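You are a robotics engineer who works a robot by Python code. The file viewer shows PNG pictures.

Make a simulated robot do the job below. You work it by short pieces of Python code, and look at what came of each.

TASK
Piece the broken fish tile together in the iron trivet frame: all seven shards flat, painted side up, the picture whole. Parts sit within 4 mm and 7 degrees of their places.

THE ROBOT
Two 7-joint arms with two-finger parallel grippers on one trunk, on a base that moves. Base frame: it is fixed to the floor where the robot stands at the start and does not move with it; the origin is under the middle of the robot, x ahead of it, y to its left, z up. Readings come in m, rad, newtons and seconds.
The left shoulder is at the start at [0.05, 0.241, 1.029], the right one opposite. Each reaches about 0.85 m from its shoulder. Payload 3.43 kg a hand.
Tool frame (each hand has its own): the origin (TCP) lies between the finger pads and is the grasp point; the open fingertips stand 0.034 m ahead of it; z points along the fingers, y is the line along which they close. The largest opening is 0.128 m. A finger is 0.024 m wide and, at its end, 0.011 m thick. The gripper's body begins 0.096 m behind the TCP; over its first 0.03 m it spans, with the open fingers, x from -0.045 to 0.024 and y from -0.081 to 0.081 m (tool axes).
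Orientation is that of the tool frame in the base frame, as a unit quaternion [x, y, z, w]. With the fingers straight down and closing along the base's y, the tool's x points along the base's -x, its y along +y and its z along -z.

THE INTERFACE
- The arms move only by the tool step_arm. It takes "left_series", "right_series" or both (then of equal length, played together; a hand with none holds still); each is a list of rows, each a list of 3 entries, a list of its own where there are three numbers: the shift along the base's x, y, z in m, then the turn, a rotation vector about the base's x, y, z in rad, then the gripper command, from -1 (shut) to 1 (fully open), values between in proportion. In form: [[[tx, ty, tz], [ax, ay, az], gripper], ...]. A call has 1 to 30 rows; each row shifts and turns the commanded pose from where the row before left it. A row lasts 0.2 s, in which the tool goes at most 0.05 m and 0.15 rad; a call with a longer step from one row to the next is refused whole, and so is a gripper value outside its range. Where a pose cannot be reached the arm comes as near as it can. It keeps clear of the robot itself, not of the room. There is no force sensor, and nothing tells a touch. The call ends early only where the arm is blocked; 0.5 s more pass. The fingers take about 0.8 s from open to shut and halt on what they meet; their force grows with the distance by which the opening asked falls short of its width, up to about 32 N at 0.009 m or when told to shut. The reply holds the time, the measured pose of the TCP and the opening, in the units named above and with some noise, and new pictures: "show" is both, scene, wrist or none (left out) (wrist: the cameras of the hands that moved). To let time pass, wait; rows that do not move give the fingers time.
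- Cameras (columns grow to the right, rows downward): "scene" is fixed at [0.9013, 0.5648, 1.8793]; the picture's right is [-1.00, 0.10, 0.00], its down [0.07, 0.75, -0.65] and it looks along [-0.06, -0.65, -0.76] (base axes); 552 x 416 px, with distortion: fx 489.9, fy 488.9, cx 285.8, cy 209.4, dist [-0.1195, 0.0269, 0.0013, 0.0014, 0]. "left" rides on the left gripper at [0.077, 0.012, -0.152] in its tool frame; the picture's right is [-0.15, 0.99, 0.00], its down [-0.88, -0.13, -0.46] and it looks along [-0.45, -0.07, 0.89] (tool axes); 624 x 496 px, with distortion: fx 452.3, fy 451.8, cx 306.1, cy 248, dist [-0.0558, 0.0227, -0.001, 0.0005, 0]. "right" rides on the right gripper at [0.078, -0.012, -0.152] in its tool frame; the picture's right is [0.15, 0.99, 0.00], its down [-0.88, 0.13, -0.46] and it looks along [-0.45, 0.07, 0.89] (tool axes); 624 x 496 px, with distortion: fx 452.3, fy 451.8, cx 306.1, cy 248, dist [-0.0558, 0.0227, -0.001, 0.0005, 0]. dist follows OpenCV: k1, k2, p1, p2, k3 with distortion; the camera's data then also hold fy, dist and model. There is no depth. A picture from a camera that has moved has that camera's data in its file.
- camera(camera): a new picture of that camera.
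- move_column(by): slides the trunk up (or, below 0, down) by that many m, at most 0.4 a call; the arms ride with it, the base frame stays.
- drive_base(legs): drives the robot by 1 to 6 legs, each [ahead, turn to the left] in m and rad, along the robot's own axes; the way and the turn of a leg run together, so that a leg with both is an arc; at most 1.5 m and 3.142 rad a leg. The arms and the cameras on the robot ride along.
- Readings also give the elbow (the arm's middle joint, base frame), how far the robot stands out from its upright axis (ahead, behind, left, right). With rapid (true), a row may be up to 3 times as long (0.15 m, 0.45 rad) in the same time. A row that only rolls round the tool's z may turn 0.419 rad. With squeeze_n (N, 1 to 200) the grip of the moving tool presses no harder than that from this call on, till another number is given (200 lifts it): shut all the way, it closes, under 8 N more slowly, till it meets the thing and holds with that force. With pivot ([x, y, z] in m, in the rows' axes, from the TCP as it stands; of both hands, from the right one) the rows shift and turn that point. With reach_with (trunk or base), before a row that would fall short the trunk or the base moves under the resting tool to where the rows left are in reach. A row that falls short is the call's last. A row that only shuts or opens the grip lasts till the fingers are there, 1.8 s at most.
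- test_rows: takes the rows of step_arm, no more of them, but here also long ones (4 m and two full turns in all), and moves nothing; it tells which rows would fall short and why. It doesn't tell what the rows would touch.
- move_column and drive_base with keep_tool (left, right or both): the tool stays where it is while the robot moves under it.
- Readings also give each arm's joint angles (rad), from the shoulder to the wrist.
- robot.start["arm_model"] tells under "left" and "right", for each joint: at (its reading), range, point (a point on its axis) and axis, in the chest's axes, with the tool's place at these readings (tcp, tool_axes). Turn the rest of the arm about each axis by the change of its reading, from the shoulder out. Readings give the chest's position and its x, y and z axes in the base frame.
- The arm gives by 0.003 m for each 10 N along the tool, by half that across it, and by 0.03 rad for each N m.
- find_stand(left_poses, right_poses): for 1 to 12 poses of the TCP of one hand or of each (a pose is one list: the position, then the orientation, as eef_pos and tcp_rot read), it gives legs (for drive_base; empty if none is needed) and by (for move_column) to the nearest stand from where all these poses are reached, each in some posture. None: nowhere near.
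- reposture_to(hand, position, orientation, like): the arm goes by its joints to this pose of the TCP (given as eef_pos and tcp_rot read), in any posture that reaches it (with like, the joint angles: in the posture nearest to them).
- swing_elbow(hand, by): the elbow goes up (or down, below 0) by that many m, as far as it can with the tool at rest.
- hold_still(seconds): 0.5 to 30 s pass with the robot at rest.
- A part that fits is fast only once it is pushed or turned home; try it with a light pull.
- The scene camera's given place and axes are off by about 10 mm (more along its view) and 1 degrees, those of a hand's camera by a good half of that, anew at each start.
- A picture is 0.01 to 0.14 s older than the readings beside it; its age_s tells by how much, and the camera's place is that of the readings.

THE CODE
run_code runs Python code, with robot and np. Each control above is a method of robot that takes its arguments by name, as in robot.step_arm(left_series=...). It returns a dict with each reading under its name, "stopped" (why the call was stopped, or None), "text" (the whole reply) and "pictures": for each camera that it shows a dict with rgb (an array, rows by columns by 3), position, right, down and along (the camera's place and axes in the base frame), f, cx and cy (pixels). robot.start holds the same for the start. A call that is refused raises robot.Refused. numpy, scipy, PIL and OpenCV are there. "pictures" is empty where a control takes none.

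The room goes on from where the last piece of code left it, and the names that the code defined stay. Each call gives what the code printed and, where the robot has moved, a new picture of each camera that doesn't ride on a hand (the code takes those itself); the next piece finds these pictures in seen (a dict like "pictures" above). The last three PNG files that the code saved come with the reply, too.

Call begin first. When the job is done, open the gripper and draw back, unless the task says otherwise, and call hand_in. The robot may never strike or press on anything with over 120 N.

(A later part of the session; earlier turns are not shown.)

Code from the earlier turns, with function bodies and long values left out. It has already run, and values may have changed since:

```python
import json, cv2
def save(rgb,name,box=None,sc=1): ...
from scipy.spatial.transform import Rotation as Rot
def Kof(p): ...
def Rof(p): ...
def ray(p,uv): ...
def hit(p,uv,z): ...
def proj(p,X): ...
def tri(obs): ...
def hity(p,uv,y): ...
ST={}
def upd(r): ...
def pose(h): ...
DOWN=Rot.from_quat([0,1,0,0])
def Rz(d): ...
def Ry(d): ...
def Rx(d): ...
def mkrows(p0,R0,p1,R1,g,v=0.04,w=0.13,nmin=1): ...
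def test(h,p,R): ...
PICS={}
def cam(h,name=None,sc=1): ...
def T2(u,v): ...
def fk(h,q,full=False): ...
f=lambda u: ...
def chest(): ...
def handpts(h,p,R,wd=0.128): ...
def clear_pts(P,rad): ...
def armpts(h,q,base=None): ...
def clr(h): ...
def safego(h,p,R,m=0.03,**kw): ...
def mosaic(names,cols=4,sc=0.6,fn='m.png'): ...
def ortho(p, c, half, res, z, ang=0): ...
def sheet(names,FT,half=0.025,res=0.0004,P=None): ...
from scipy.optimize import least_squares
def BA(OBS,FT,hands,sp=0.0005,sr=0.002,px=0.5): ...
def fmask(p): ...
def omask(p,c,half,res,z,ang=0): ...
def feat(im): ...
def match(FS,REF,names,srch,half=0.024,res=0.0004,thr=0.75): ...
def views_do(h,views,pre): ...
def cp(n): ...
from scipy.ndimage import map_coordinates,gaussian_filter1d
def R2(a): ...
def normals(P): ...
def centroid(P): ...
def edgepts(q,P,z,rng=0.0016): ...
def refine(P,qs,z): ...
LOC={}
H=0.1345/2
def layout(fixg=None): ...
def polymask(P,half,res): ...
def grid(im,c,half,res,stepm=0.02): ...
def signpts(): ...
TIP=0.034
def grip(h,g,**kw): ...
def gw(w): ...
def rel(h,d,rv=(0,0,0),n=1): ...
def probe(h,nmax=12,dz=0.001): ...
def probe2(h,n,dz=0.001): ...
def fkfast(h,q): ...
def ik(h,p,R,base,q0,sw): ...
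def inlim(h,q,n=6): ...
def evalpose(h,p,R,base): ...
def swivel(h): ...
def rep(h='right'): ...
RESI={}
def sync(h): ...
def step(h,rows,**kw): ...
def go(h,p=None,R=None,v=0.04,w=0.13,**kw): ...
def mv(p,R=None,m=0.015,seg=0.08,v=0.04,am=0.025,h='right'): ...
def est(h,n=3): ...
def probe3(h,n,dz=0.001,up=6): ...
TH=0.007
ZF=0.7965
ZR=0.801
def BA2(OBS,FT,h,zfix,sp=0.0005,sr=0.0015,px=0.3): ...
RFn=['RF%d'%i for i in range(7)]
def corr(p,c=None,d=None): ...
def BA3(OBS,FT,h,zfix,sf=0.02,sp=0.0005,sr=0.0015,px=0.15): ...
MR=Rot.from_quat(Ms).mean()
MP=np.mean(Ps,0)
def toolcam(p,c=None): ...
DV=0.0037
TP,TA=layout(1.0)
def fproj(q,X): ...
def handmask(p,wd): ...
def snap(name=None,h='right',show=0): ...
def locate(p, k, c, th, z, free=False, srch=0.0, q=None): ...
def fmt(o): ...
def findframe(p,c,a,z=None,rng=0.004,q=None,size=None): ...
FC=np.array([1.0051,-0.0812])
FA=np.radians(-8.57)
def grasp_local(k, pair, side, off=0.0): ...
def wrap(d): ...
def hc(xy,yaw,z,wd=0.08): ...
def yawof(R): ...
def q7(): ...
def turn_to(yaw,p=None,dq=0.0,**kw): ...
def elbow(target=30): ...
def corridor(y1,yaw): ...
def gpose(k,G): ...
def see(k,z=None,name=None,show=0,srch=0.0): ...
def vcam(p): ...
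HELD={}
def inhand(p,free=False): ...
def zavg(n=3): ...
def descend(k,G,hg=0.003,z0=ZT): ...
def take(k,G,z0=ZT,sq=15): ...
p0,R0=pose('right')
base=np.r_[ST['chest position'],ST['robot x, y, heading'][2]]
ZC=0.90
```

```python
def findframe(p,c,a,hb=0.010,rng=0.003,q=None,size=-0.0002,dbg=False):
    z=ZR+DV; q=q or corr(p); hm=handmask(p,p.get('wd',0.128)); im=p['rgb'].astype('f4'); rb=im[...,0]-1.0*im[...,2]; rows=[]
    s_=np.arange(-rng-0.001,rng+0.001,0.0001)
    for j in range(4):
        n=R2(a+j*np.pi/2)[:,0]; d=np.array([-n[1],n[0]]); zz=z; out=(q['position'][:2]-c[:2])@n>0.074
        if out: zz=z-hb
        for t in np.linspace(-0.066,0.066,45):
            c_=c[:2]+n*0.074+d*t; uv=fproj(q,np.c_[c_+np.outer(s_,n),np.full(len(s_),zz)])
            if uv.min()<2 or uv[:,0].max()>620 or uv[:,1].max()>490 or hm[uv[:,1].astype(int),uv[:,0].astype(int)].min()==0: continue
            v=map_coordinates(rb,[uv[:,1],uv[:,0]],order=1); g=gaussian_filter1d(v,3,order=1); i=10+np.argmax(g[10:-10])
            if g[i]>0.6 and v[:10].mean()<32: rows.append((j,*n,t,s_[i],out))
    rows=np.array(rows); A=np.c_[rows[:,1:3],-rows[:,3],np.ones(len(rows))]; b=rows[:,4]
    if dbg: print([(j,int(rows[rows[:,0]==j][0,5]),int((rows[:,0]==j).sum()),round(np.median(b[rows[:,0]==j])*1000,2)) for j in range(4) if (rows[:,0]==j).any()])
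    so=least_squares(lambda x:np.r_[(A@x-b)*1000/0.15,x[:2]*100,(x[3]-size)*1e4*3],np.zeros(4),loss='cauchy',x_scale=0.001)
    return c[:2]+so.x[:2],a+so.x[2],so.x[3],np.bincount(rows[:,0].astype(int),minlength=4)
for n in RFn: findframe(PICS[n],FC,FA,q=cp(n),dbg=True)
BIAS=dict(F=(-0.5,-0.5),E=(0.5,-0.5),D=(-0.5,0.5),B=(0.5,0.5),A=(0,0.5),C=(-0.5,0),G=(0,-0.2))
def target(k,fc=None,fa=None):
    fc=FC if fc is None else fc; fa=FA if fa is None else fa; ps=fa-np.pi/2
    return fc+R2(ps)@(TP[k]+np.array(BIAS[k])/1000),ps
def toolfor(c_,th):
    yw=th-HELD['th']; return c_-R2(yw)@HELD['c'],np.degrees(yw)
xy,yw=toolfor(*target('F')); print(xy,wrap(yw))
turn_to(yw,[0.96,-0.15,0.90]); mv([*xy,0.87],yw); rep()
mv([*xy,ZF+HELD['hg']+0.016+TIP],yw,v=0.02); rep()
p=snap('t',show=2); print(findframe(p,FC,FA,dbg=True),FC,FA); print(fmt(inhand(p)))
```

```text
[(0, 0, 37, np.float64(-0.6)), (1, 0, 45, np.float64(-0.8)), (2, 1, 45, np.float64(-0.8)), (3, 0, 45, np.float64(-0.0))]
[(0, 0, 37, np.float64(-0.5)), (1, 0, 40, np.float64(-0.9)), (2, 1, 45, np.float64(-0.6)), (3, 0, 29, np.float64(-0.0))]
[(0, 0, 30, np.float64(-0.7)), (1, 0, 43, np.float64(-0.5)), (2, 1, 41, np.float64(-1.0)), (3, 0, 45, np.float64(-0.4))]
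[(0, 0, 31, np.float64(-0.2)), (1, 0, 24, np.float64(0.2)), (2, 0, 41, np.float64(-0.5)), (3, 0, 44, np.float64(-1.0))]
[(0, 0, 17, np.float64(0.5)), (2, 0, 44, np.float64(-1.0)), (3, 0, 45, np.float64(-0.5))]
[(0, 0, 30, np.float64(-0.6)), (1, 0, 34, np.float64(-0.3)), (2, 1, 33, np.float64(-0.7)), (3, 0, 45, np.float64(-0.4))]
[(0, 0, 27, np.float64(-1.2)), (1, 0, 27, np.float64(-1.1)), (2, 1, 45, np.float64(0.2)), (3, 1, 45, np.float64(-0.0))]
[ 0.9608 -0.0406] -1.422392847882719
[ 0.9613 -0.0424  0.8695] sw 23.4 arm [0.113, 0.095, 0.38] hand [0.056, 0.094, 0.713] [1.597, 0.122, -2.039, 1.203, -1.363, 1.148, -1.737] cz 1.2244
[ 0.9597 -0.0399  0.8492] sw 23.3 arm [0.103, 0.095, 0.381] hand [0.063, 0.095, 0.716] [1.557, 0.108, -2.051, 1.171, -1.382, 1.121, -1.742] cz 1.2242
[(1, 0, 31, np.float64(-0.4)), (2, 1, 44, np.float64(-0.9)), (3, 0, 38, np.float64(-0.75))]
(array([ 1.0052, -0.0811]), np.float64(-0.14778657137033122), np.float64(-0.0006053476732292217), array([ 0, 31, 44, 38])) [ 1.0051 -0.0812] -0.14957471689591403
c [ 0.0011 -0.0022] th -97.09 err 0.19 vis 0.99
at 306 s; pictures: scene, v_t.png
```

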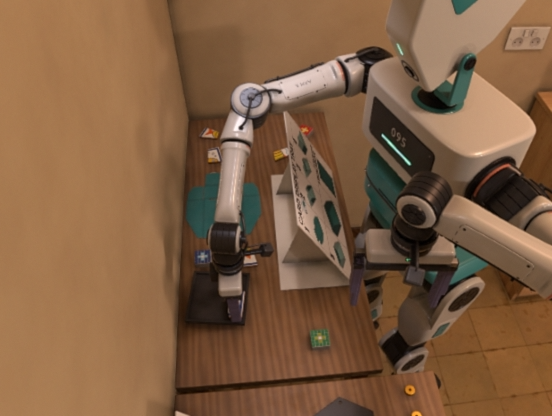

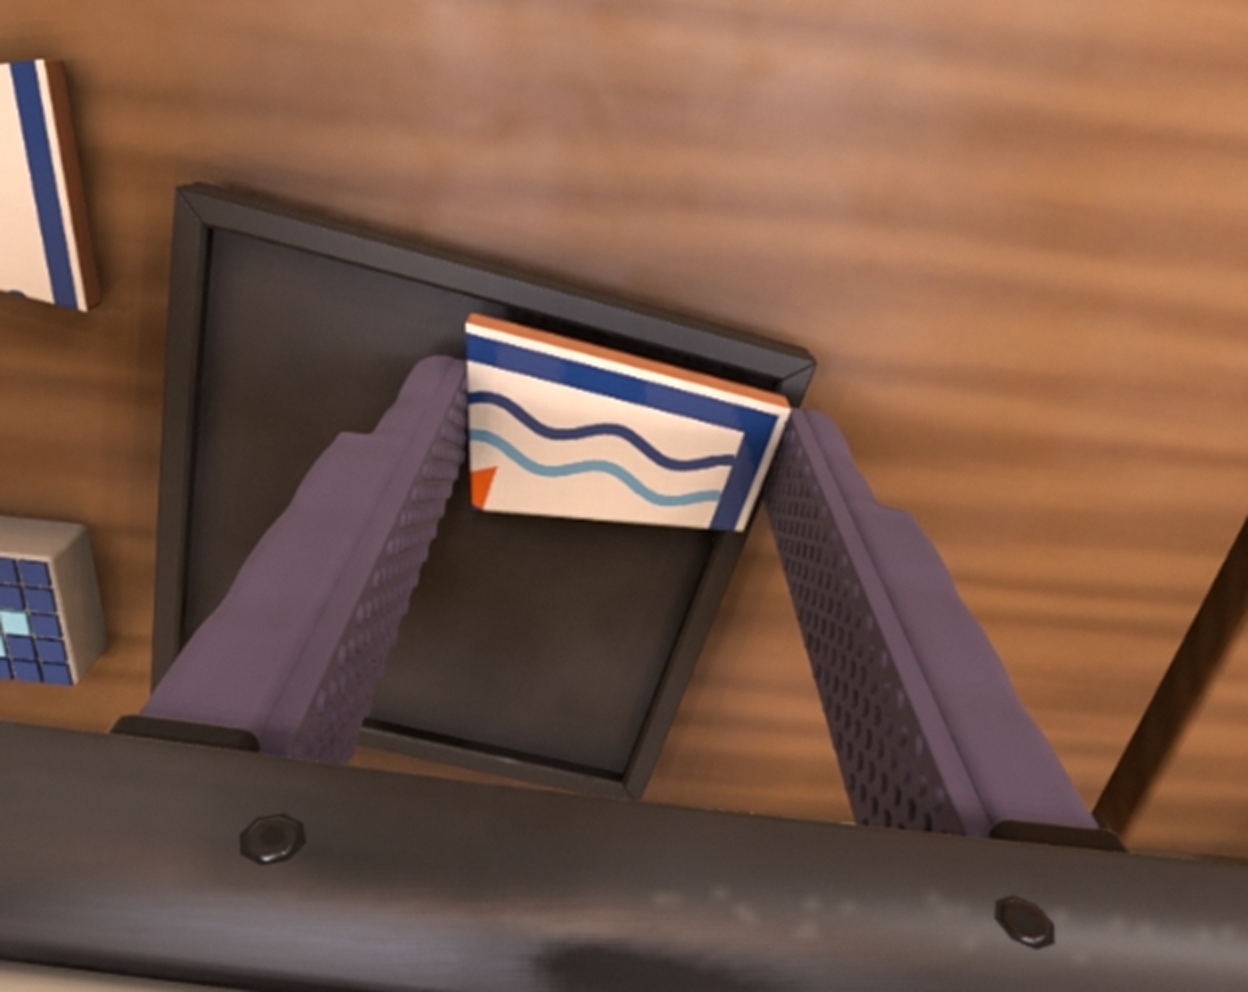

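```python
PLACED=[]
def overlay(p,q,fc_,fa_,name,polys=(),sc=2.2,box=None):
    im=cv2.resize(p['rgb'],None,fx=sc,fy=sc,interpolation=cv2.INTER_CUBIC)
    def dr(P,z,col):
        for i in range(4):
            n=int(np.linalg.norm(P[i]-P[(i+1)%4])/0.003)
            for u in fproj(q,np.c_[np.linspace(P[i],P[(i+1)%4],n),np.full(n,z)]): cv2.circle(im,tuple(((u+.5)*sc-.5).round().astype(int)),1,col,-1)
    dr(fc_+np.array([[1,1],[1,-1],[-1,-1],[-1,1]])*H@R2(fa_).T,ZR+DV-0.001,(0,255,0))
    for P,z,col in polys: dr(P,z,col)
    save(im[:int(400*sc)],name)
def measure(show=False):
    k=HELD['k']; p=snap('m'); q=corr(p); fc_,fa_,_,cnt=findframe(p,FC,FA,size=-0.00055)
    if np.linalg.norm(fc_-FC)>0.0025 or cnt.sum()<50: save(p['rgb'],'t.png',sc=2); raise Exception('frame? %s %s'%(fc_,cnt))
    o=inhand(p); assert o['err']<0.4 and np.linalg.norm(o['c']-HELD['c'])<0.002,o
    # held shard in this picture's world
    Rt=Rot.from_matrix(Rof(p))*MR.inv(); pt=p['position']-Rt.apply(MP); Rv=Rt*DOWN.inv()
    cw=pt+Rv.apply(np.r_[o['c'],HELD['z']]); thw=np.radians(yawof(Rt))+o['th']
    ct,tt=target(k,fc_,fa_); e=ct-cw[:2]; et=np.radians(wrap(np.degrees(tt-thw)))
    hb=cw[2]-DV-0.0003-TH-ZF
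    s_='bottom %.1f  e %s  eth %.2f  tilt %s frame %s %s'%(hb*1000,(e*1000).round(2),np.degrees(et),np.degrees(Rt.as_matrix()[:2,2]).round(2),((fc_-FC)*1000).round(1),cnt)
    for j in PLACED:
        cj,tj=target(j,fc_,fa_); oj=locate(masked(p,q,o),j,cj+R2(fa_-np.pi/2)@OFF[j][:2],tj+OFF[j][2],ZF+TH+DV+0.0003)
        if oj is not None and oj['vis']>0.6: s_+='\n     %s off(tile) %s %.2f err %.2f'%(j,(R2(-(fa_-np.pi/2))@(oj['c']-cj-R2(fa_-np.pi/2)@(-np.array(BIAS[j])/1000))*1000).round(2),wrap(np.degrees(oj['th']-tj)),oj['err'])
    print(s_)
    if show: overlay(p,q,fc_,fa_,'m.png',[(ct+LOC[k]@R2(tt).T,cw[2],(255,0,255))])
    return e,et,hb
def masked(p,q,o): return p
OFF={}
def servo(hs,show=True):
    for i,h_ in enumerate(hs):
        e,et,hb=measure()
        tilt=np.cross(pose('right')[1].as_matrix()[:,2],[0,0,-1])*0.5
        rel('right',[*e,h_-hb],[tilt[0],tilt[1],et],n=max(1,int(abs(h_-hb)/0.003)))
    return measure(show)
servo([0.010,0.0065,0.0065])
```

```text
bottom 15.1  e [-0.06  0.43]  eth -0.17  tilt [-0.05  0.26] frame [0.1 0.1] [ 0 30 44 38]
bottom 9.2  e [-1.12  0.07]  eth 0.17  tilt [-0.09 -0.14] frame [-1.5  0.2] [ 0 27 45 37]
bottom 7.9  e [ 1.96 -1.44]  eth 0.16  tilt [-0.13 -0.07] frame [0.5 0.8] [ 0 28 44 39]
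bottom 6.2  e [0.05 0.47]  eth -0.33  tilt [-0.18 -0.08] frame [-0.4  0.4] [ 0 27 44 39]
at 310 s; pictures: scene, m.png
```

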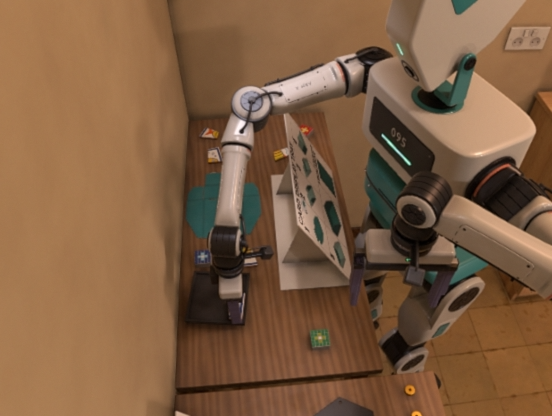

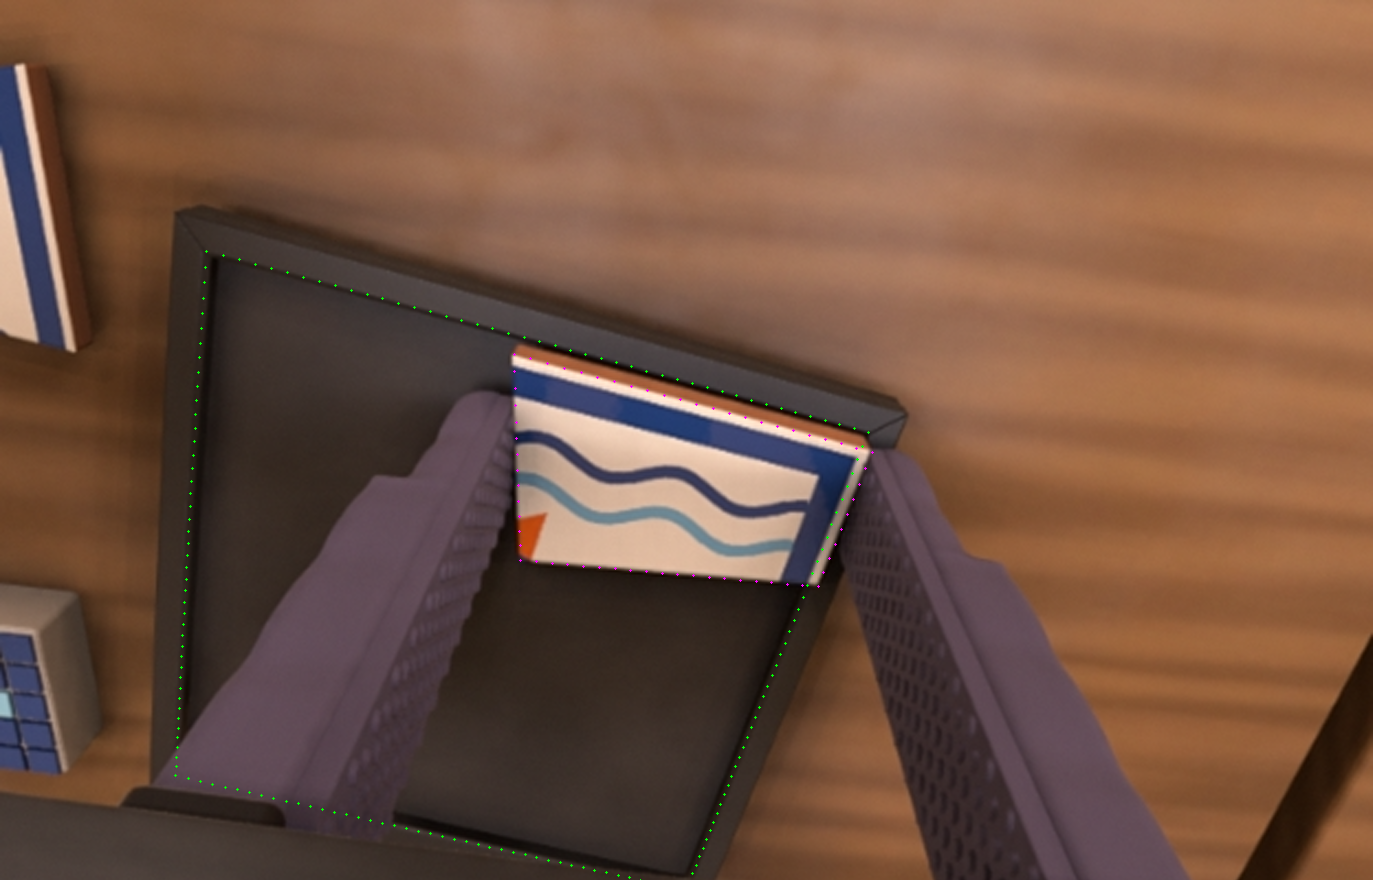

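```python
_snap0=snap
def snap(name=None,h='right',show=0):
    p=_snap0(name,h,show); dz=est(h,4)[0][2]-p['tcp'][0][2]
    if abs(dz)<0.002: p['position']=np.array(p['position'])+[0,0,dz*0.8]
    return p
def servo(hs,show=True,gain=0.6):
    e,et,hb=measure()
    for i,h_ in enumerate(hs):
        rel('right',[*(e*gain),h_-hb],[0,0,et*gain],n=max(1,int(abs(h_-hb)/0.002)))
        e,et,hb=measure(show and i==len(hs)-1)
    return e,et,hb
BIAS['F']=(-0.4,-0.2)
servo([0.0055,0.0035,0.002])
save(PICS['m']['rgb'],'z.png',(220,140,430,290),6)
```

```text
bottom 6.4  e [0.35 0.28]  eth -0.35  tilt [-0.17 -0.07] frame [-0.4  0.3] [ 0 27 45 38]
bottom 5.1  e [ 0.43 -0.75]  eth 0.13  tilt [-0.03 -0.12] frame [-0.3  0. ] [ 0 27 44 38]
bottom 4.5  e [ 0.61 -0.38]  eth 0.14  tilt [-0.03 -0.1 ] frame [-0.  -0.5] [ 0 26 45 37]
bottom 3.7  e [-0.02 -0.31]  eth 0.05  tilt [-0.32 -0.  ] frame [-1.5 -0.1] [ 0 25 45 37]
at 313 s; pictures: scene, m.png, z.png
```

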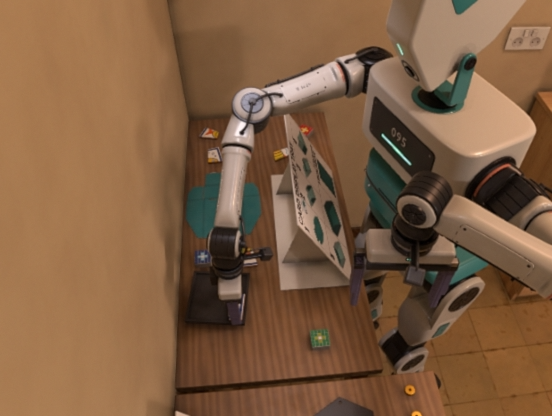

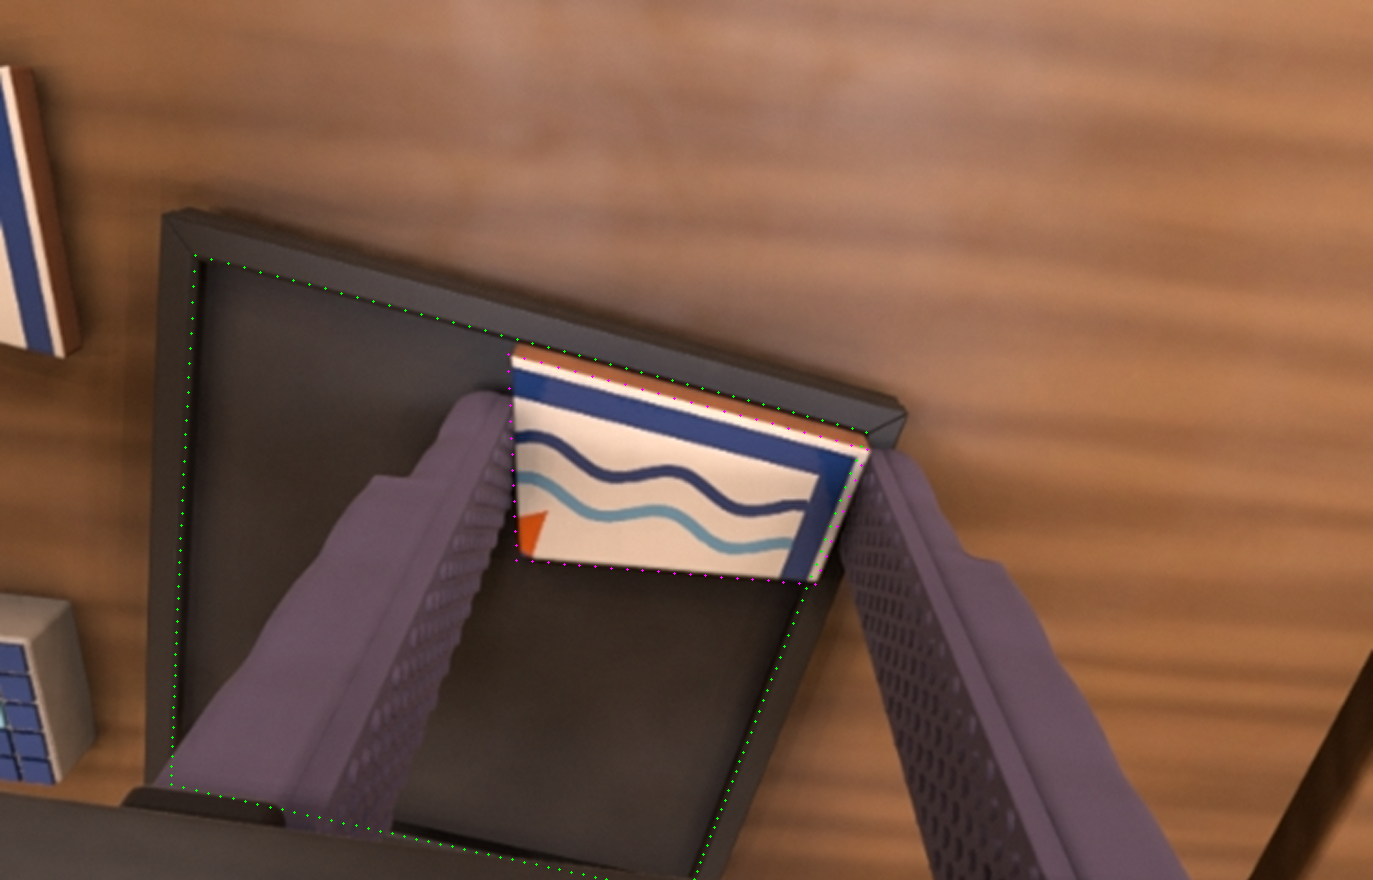

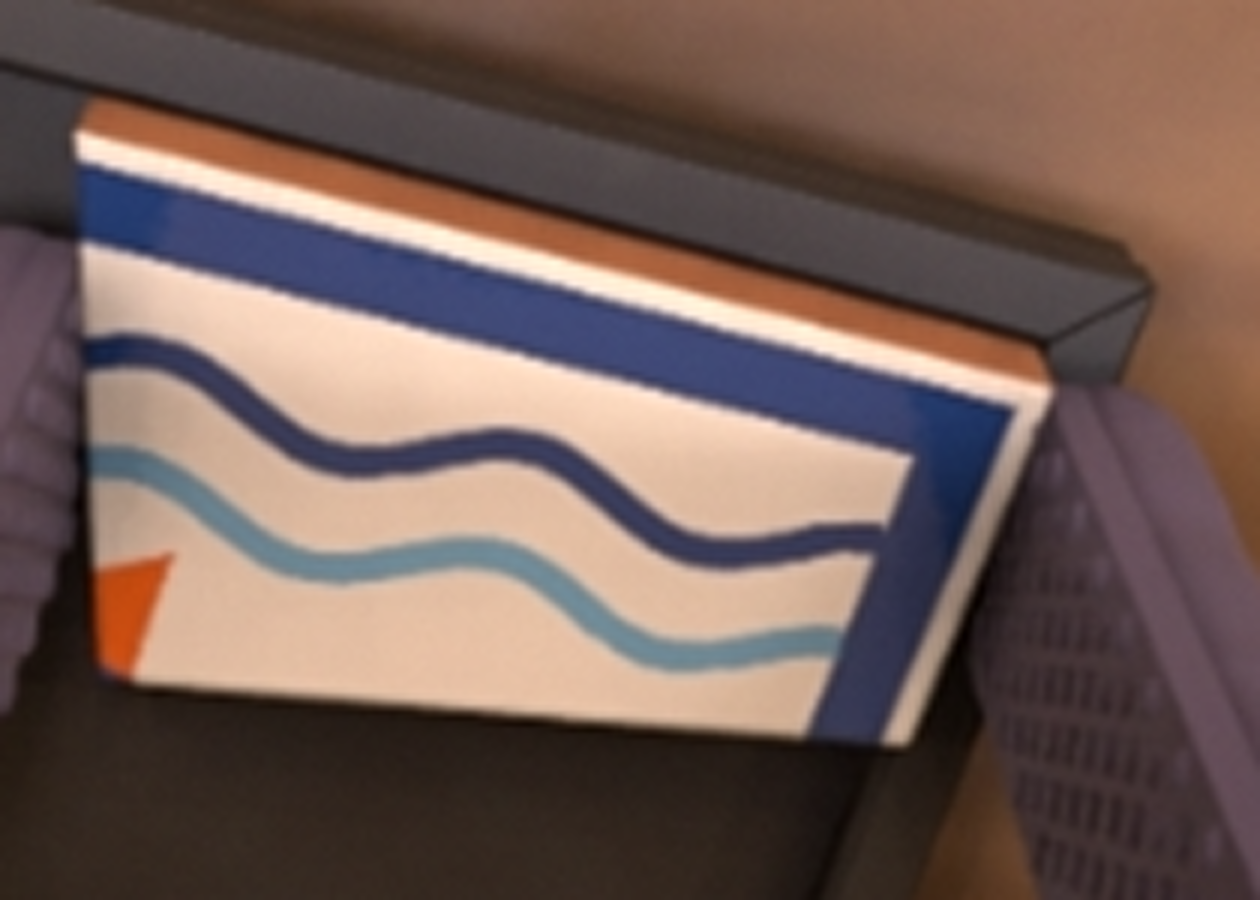

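```python
print(fmt(inhand(PICS['m'],True)),HELD, np.array(RESI['right'][-5:])[:,:3]*1000)
BIAS['F']=(0.8,1.0)
rel('right',[0,0,0.003]); rel('right',[0.001,-0.0012,0]); RESI['right']=RESI['right'][-2:]
servo([0.0055,0.0035,0.002]); print(np.array(RESI['right'][-5:])[:,:3]*1000)
print(fmt(inhand(PICS['m'],True)))
save(PICS['m']['rgb'],'z.png',(220,140,430,290),6)
```

```text
c [ 0.001  -0.0022] th -97.16 err 0.18 vis 0.99 z -0.0270 tilt [-3.3 -0.2] {'k': 'F', 'c': array([ 0.0013, -0.0022]), 'th': np.float64(-1.6955456052384383), 'z': np.float64(-0.02671955325238351), 'hg': np.float64(0.0037195532523834895), 'G': (1, 1, 0.0)} [[ 0.7191  0.6041  0.555 ]
 [ 0.5572  0.4462 -0.5999]
 [-0.0504  1.7782 -0.3125]
 [ 0.8906  2.5289 -0.6894]
 [ 0.5221  3.057   1.9337]]
bottom 4.0  e [-0.08  0.37]  eth 0.05  tilt [-0.06 -0.11] frame [-0.7 -1. ] [ 0 24 45 36]
bottom 6.1  e [ 0.23 -0.45]  eth -0.42  tilt [-0.08 -0.12] frame [-1.7 -0.3] [ 0 26 43 38]
bottom 3.6  e [-0.92 -0.2 ]  eth 0.05  tilt [-0.05 -0.08] frame [-0.9 -0.5] [ 0 25 45 37]
bottom 2.1  e [0.43 0.63]  eth 0.04  tilt [-0.05 -0.07] frame [ 0.  -0.8] [ 0 24 45 36]
[[ 0.4221  0.757   1.5337]
 [ 0.0221  0.757   0.3337]
 [-0.3317  2.4326  0.772 ]
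 [ 1.5288  1.4047 -0.1864]
 [-0.1171  1.0244  0.7304]]
c [ 0.001  -0.0022] th -97.14 err 0.18 vis 0.99 z -0.0271 tilt [-3.3 -0.2]
at 318 s; pictures: scene, m.png, z.png
```

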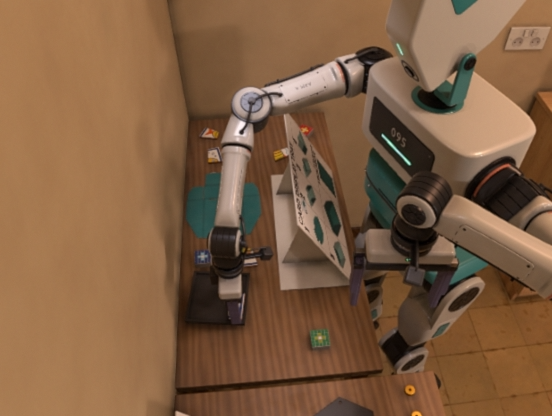

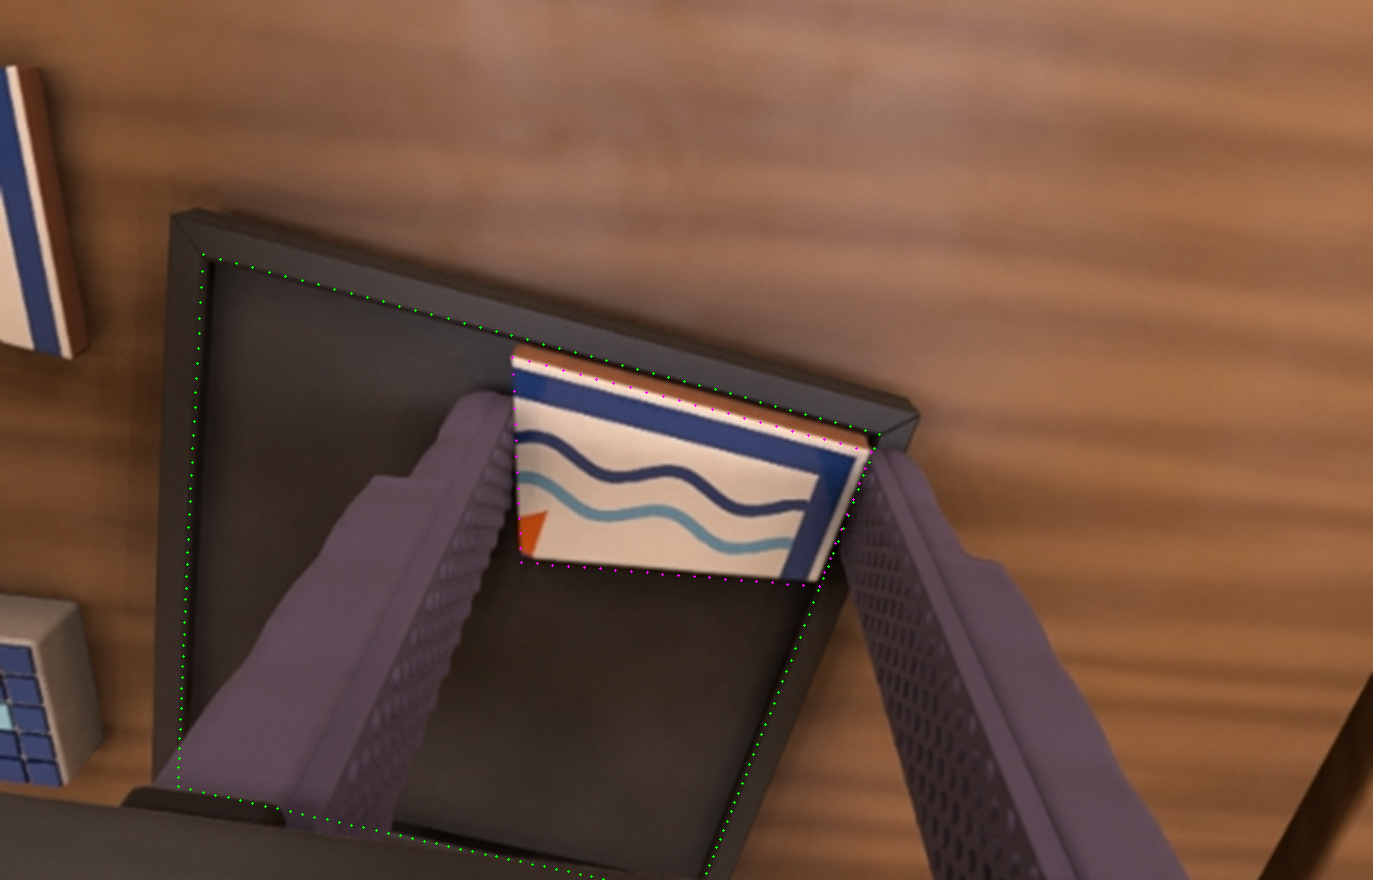

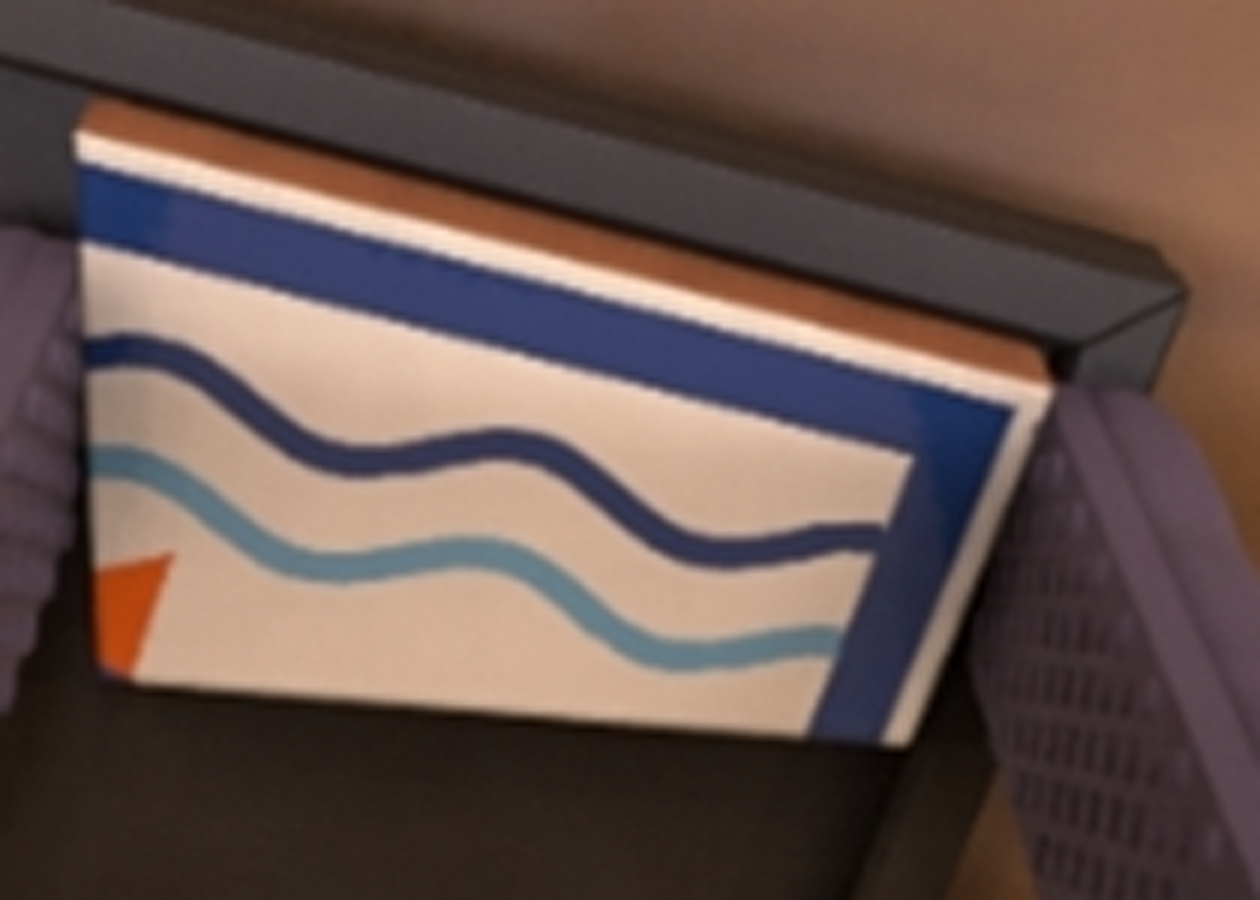

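```python
rel('right',[-0.0003,0.0012,-0.0007]); measure()
def release(extra=0.007,up=0.03):
    w=ST['right_gripper_width']; grip('right',gw(w+extra)); robot.hold_still(seconds=0.5); snap('rel'); rel('right',[0,0,0.006],n=2); rel('right',[0,0,up-0.006],n=2)
release()
PLACED.append('F'); OFF['F']=np.zeros(3); HELD.clear()
grip('right',1); mv([0.985,-0.075,0.885],-8)
p=snap('chk',show=2)
fc_,fa_,sz,cnt=findframe(p,FC,FA,size=-0.00055,dbg=True); print(fc_,np.degrees(fa_))
ps=fa_-np.pi/2; o=locate(p,'F',fc_+R2(ps)@TP['F'],ps,ZF+TH+DV,free=True); print(fmt(o),(R2(-ps)@(o['c']-fc_)-TP['F'])*1000)
import matplotlib; matplotlib.use('Agg'); import matplotlib.pyplot as plt
fig,ax=plt.subplots(4,1,figsize=(14,12))
for n in RFn[:6]:
    q=cp(n); c_,a_,_,_=findframe(PICS[n],FC,FA,q=q,size=-0.00055); s_=np.arange(0.060,0.080,0.0001); hm=handmask(PICS[n],0.128)
    for j in range(4):
        nn=R2(a_+j*np.pi/2)[:,0]; d=np.array([-nn[1],nn[0]]); V=[]
        for t in np.linspace(-0.055,0.055,80):
            uv=fproj(q,np.c_[c_+d*t+np.outer(s_,nn),np.full(len(s_),ZR+DV)])
            if uv.min()<2 or uv[:,0].max()>620 or uv[:,1].max()>490 or hm[uv[:,1].astype(int),uv[:,0].astype(int)].min()==0: continue
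            V.append(map_coordinates(q['rgb'].astype('f4').mean(2),[uv[:,1],uv[:,0]],order=1))
        if V: ax[j].plot(s_*1000,np.mean(V,0),label='%s %.2f'%(n,(0.067-(q['position'][:2]-c_)@nn)/(q['position'][2]-ZR)))
for j in range(4): ax[j].legend(); ax[j].set_xticks(range(60,81)); ax[j].grid()
plt.tight_layout(); plt.savefig('pl.png')
```

```text
bottom 1.9  e [ 0.71 -0.51]  eth 0.07  tilt [0.04 0.01] frame [0.3 0.4] [ 0 26 45 38]
[(0, 0, 45, np.float64(-2.1)), (1, 0, 45, np.float64(-0.0)), (2, 1, 45, np.float64(-0.6)), (3, 0, 30, np.float64(-1.7))]
[ 1.0043 -0.0802] -8.584757374800887
c [ 0.9627 -0.0417] th -98.83 err 0.11 vis 1.00 z 0.8059 tilt [-0.2 -0.1] [-0.8315  0.9433]
Traceback (most recent call last):
  File "code51", line 11, in <module>
    import matplotlib; matplotlib.use('Agg'); import matplotlib.pyplot as plt
    ^^^^^^^^^^^^^^^^^
ModuleNotFoundError: No module named 'matplotlib'
at 326 s; pictures: scene, v_chk.png
```

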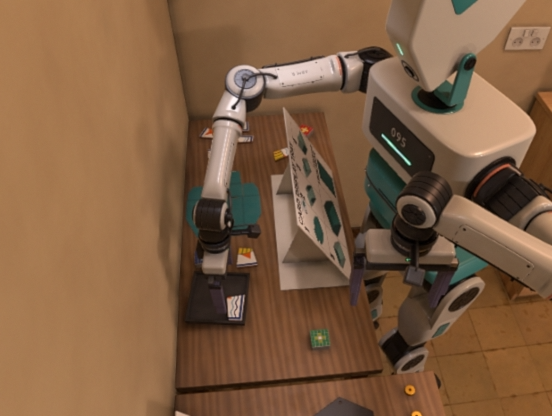

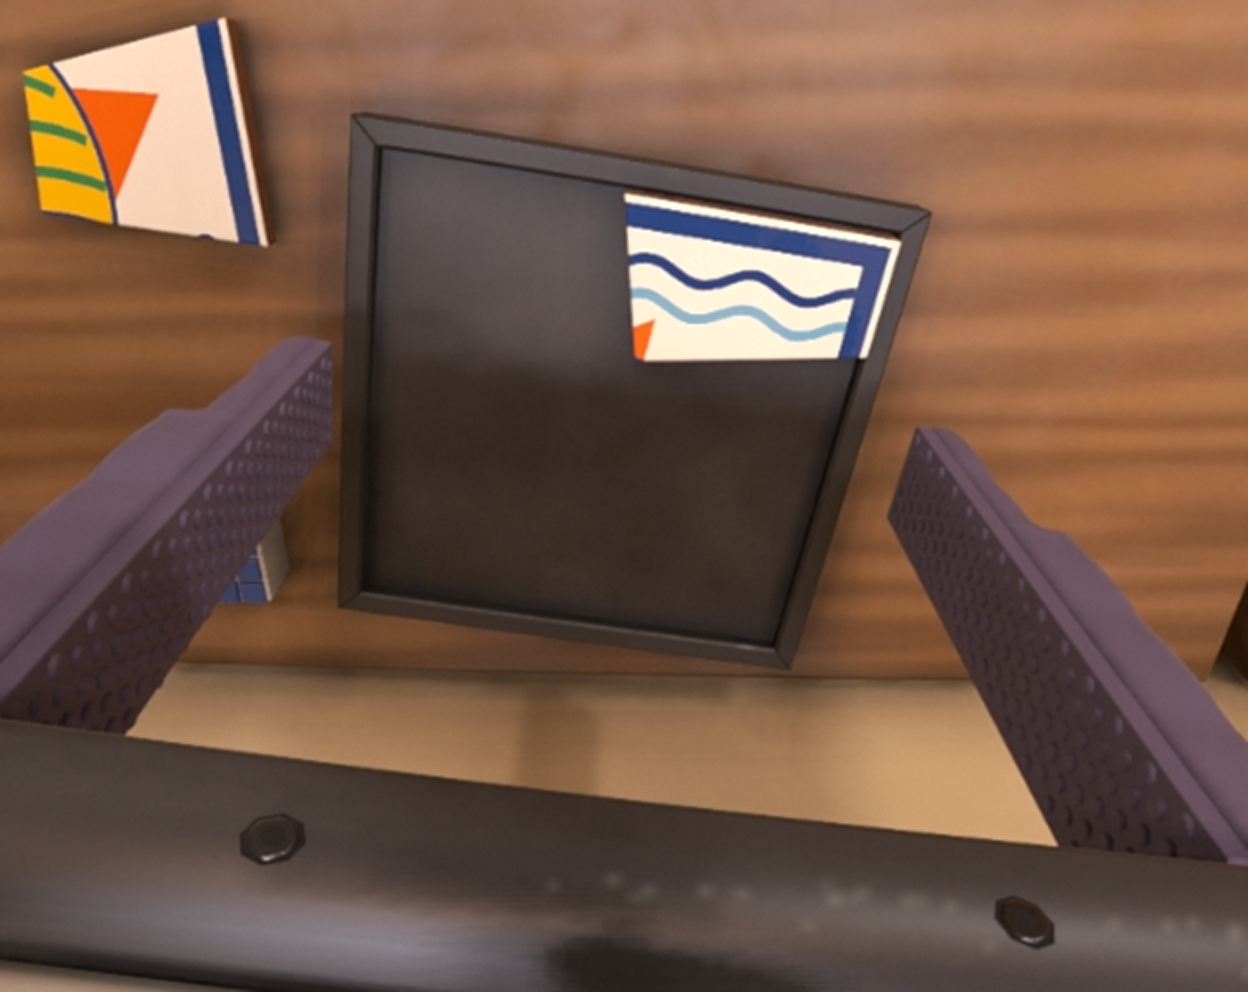

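```python
can=np.full((1200,1400,3),255,np.uint8); cols=[(255,0,0),(0,160,0),(0,0,255),(200,150,0),(200,0,200),(0,180,180),(0,0,0)]
for j in range(4):
    for s in range(62,81): cv2.line(can,((s-62)*75,j*300),((s-62)*75,j*300+299),(220,220,220),1); cv2.putText(can,str(s),((s-62)*75+2,j*300+295),0,0.45,(0,0,0),1)
for m_,n in enumerate(RFn[:6]+['chk']):
    q=cp(n); c_,a_,_,_=findframe(PICS[n],FC,FA,q=q,size=-0.00055); s_=np.arange(0.062,0.080,0.0001); hm=handmask(PICS[n],0.128)
    for j in range(4):
        nn=R2(a_+j*np.pi/2)[:,0]; d=np.array([-nn[1],nn[0]]); V=[]
        for t in np.linspace(-0.055,0.055,80):
            X=c_+d*t+np.outer(s_,nn)
            if n=='chk' and X[0,0]<0.99 and X[0,1]>-0.09: continue
            uv=fproj(q,np.c_[X,np.full(len(s_),ZR+DV)])
            if uv.min()<2 or uv[:,0].max()>620 or uv[:,1].max()>490 or hm[uv[:,1].astype(int),uv[:,0].astype(int)].min()==0: continue
            V.append(map_coordinates(q['rgb'].astype('f4').mean(2),[uv[:,1],uv[:,0]],order=1))
        if V:
            cv2.polylines(can,[np.c_[(s_*1000-62)*75,j*300+300-np.mean(V,0)*2.3].astype(np.int32)],False,cols[m_],1)
            cv2.putText(can,'%s %.2f'%(n,(0.067-(q['position'][:2]-c_)@nn)/(q['position'][2]-ZR)),(5,j*300+15+m_*15),0,0.45,cols[m_],1)
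save(can,'pl.png')
im=ortho(cp('chk'),FC,0.085,0.000125,ZR+DV,FA); save(np.clip(im*1.5,0,255).astype('u1'),'m.png')
```

```text
at 326 s; pictures: pl.png, m.png
```

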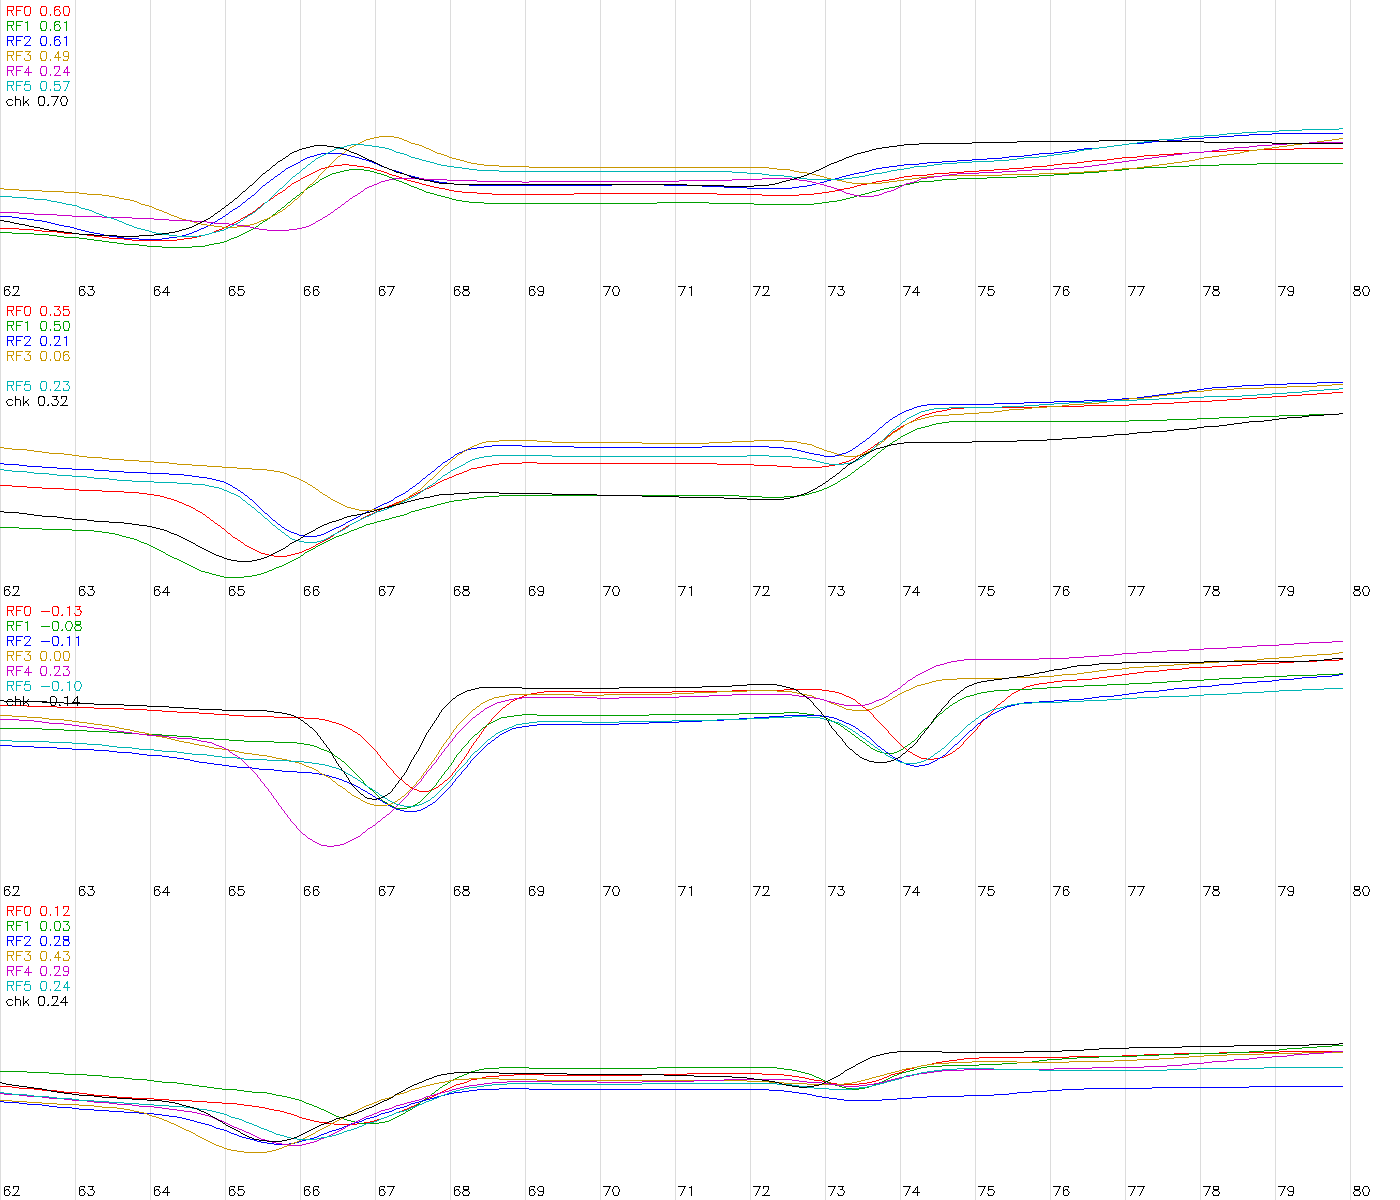

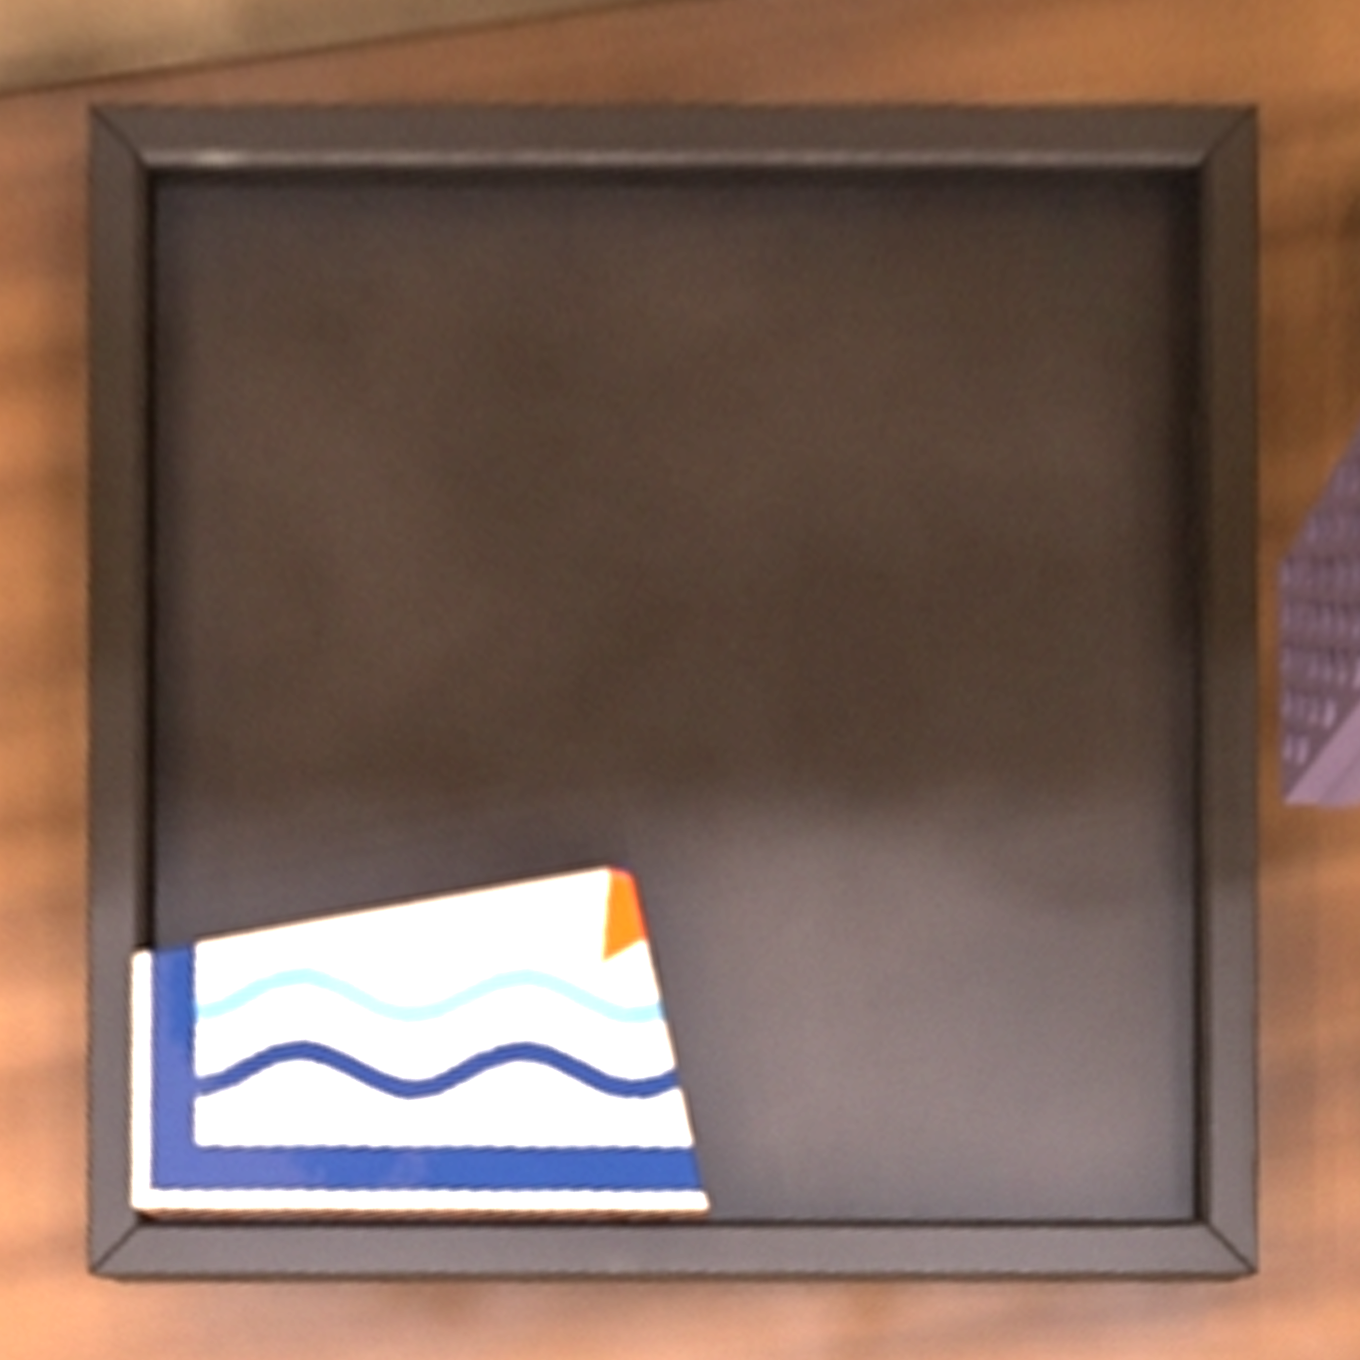

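```python
H=0.0667
def frame_rows(p,q,c,a,rng=0.0025):
    z=ZR+DV; hm=handmask(p,p.get('wd',0.128)); im=p['rgb'].astype('f4'); rb=im[...,0]-im[...,2]; gr=im[...,2]+im[...,1]; rows=[]
    s_=np.arange(-rng-0.001,rng+0.001,0.0001)
    for j in range(4):
        n=R2(a+j*np.pi/2)[:,0]; d=np.array([-n[1],n[0]]); sl=((q['position'][:2]-c[:2])@n-0.0735)/(q['position'][2]-z); out=sl>0.03
        for t in np.linspace(-0.066,0.066,45):
            c_=c[:2]+n*0.0735+d*t; uv=fproj(q,np.c_[c_+np.outer(s_,n),np.full(len(s_),z)])
            if uv.min()<2 or uv[:,0].max()>620 or uv[:,1].max()>490 or hm[uv[:,1].astype(int),uv[:,0].astype(int)].min()==0: continue
            v=map_coordinates(rb,[uv[:,1],uv[:,0]],order=1)
            if v[:10].mean()>32: continue
            g=-gaussian_filter1d(map_coordinates(gr,[uv[:,1],uv[:,0]],order=1),3,order=1) if out else gaussian_filter1d(v,3,order=1)
            i=10+np.argmax(g[10:-10])
            if g[i]>0.6: rows.append((j,out,*uv[i]))
    return np.array(rows)
RO=[0.07345,0.0733]
def fitframe(p,c=None,a=None,dbg=False,rng=0.0025):
    c=FC if c is None else c; a=FA if a is None else a
    q=corr(p); rows=frame_rows(p,q,c,a,rng); d=ray(q,rows[:,2:]); o=q['position']; j=rows[:,0]; r0=np.where(rows[:,1]>0,RO[1],RO[0])
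    def res(x):
        X=o[:2]+d[:,:2]*((ZR+DV-o[2]-x[3])/d[:,2])[:,None]-x[:2]; an=x[2]+j*np.pi/2
        return (X[:,0]*np.cos(an)+X[:,1]*np.sin(an)-r0)*1000
    so=least_squares(lambda x:np.r_[res(x)/0.2,(x[:2]-c)*100,x[3]/0.0007],np.r_[c,a,0],loss='soft_l1',x_scale=0.001)
    x=so.x; q['position']=o+[0,0,x[3]]; r=res(x)
    if dbg: print(((x[:2]-FC)*1000).round(2),'ang %.2f dz %.2f'%(np.degrees(x[2]),x[3]*1000),[(i,int(rows[j==i][0,1]),int((j==i).sum()),float(np.median(r[j==i]).round(2))) for i in range(4) if (j==i).any()])
    return q,x[:2],x[2],np.bincount(j.astype(int),minlength=4),x[3]
for n in RFn+['chk','m','rel','t']:
    q,c_,a_,cnt,dz=fitframe(PICS[n],dbg=True)
    if n in('chk','rel'):
        ps=a_-np.pi/2
        for fr in(False,True):
            o=locate(PICS[n],'F',c_+R2(ps)@TP['F'],ps,ZF+TH+DV,free=fr,q=q); print('   ',fmt(o),(R2(-ps)@(o['c']-c_)-TP['F'])*1000)
```

```text
[-0.1  -0.54] ang -8.58 dz -0.76 [(0, 0, 37, -0.02), (1, 0, 45, 0.02), (2, 1, 45, -0.04), (3, 0, 45, -0.0)]
[0.17 0.03] ang -8.56 dz -0.16 [(0, 0, 35, -0.11), (1, 0, 41, 0.02), (2, 1, 45, -0.03), (3, 0, 28, 0.08)]
[-0.28 -0.28] ang -8.58 dz 0.02 [(0, 0, 30, -0.19), (1, 0, 44, 0.07), (2, 1, 41, -0.04), (3, 0, 45, 0.05)]
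[-0.09  1.19] ang -8.68 dz -0.35 [(0, 0, 30, 0.0), (1, 0, 26, -0.02), (2, 0, 41, 0.01), (3, 0, 45, 0.01)]
[ 1.4  -0.35] ang -8.54 dz -1.56 [(0, 0, 17, -0.03), (2, 0, 43, -0.01), (3, 0, 45, -0.01)]
[-0.68 -0.8 ] ang -8.58 dz -0.60 [(0, 0, 30, -0.06), (1, 0, 34, 0.08), (2, 1, 33, -0.01), (3, 0, 45, 0.01)]
[-1.39  0.12] ang -8.54 dz -0.17 [(0, 0, 28, -0.02), (1, 0, 29, 0.02), (2, 1, 45, -0.04), (3, 0, 45, 0.0)]
[-0.44  0.98] ang -8.57 dz 1.20 [(0, 0, 45, -0.09), (1, 0, 45, 0.07), (2, 1, 45, -0.02), (3, 0, 30, 0.08)]
    c [ 0.9627 -0.0418] th -98.81 err 0.11 vis 1.00 [-0.7729  0.6001]
    c [ 0.9627 -0.0417] th -98.83 err 0.11 vis 1.00 z 0.8071 tilt [-0.2 -0.1] [-0.8056  0.6161]
[-0.13  0.51] ang -8.46 dz -0.67 [(1, 0, 26, -0.02), (2, 1, 45, 0.0), (3, 0, 38, 0.0)]
[0.13 1.95] ang -8.53 dz -0.36 [(1, 0, 30, -0.02), (2, 1, 45, 0.01), (3, 0, 31, -0.01)]
    c [ 0.9636 -0.041 ] th -98.79 err 0.15 vis 1.00 [-0.6904  0.993 ]
    c [ 0.9635 -0.041 ] th -98.79 err 0.15 vis 1.00 z 0.8075 tilt [-0.3  0. ] [-0.6357  0.8588]
[0.23 0.11] ang -8.45 dz 0.16 [(1, 0, 31, 0.0), (2, 1, 45, -0.0), (3, 0, 38, 0.01)]
at 326 s; pictures: none, as the robot has not moved
```

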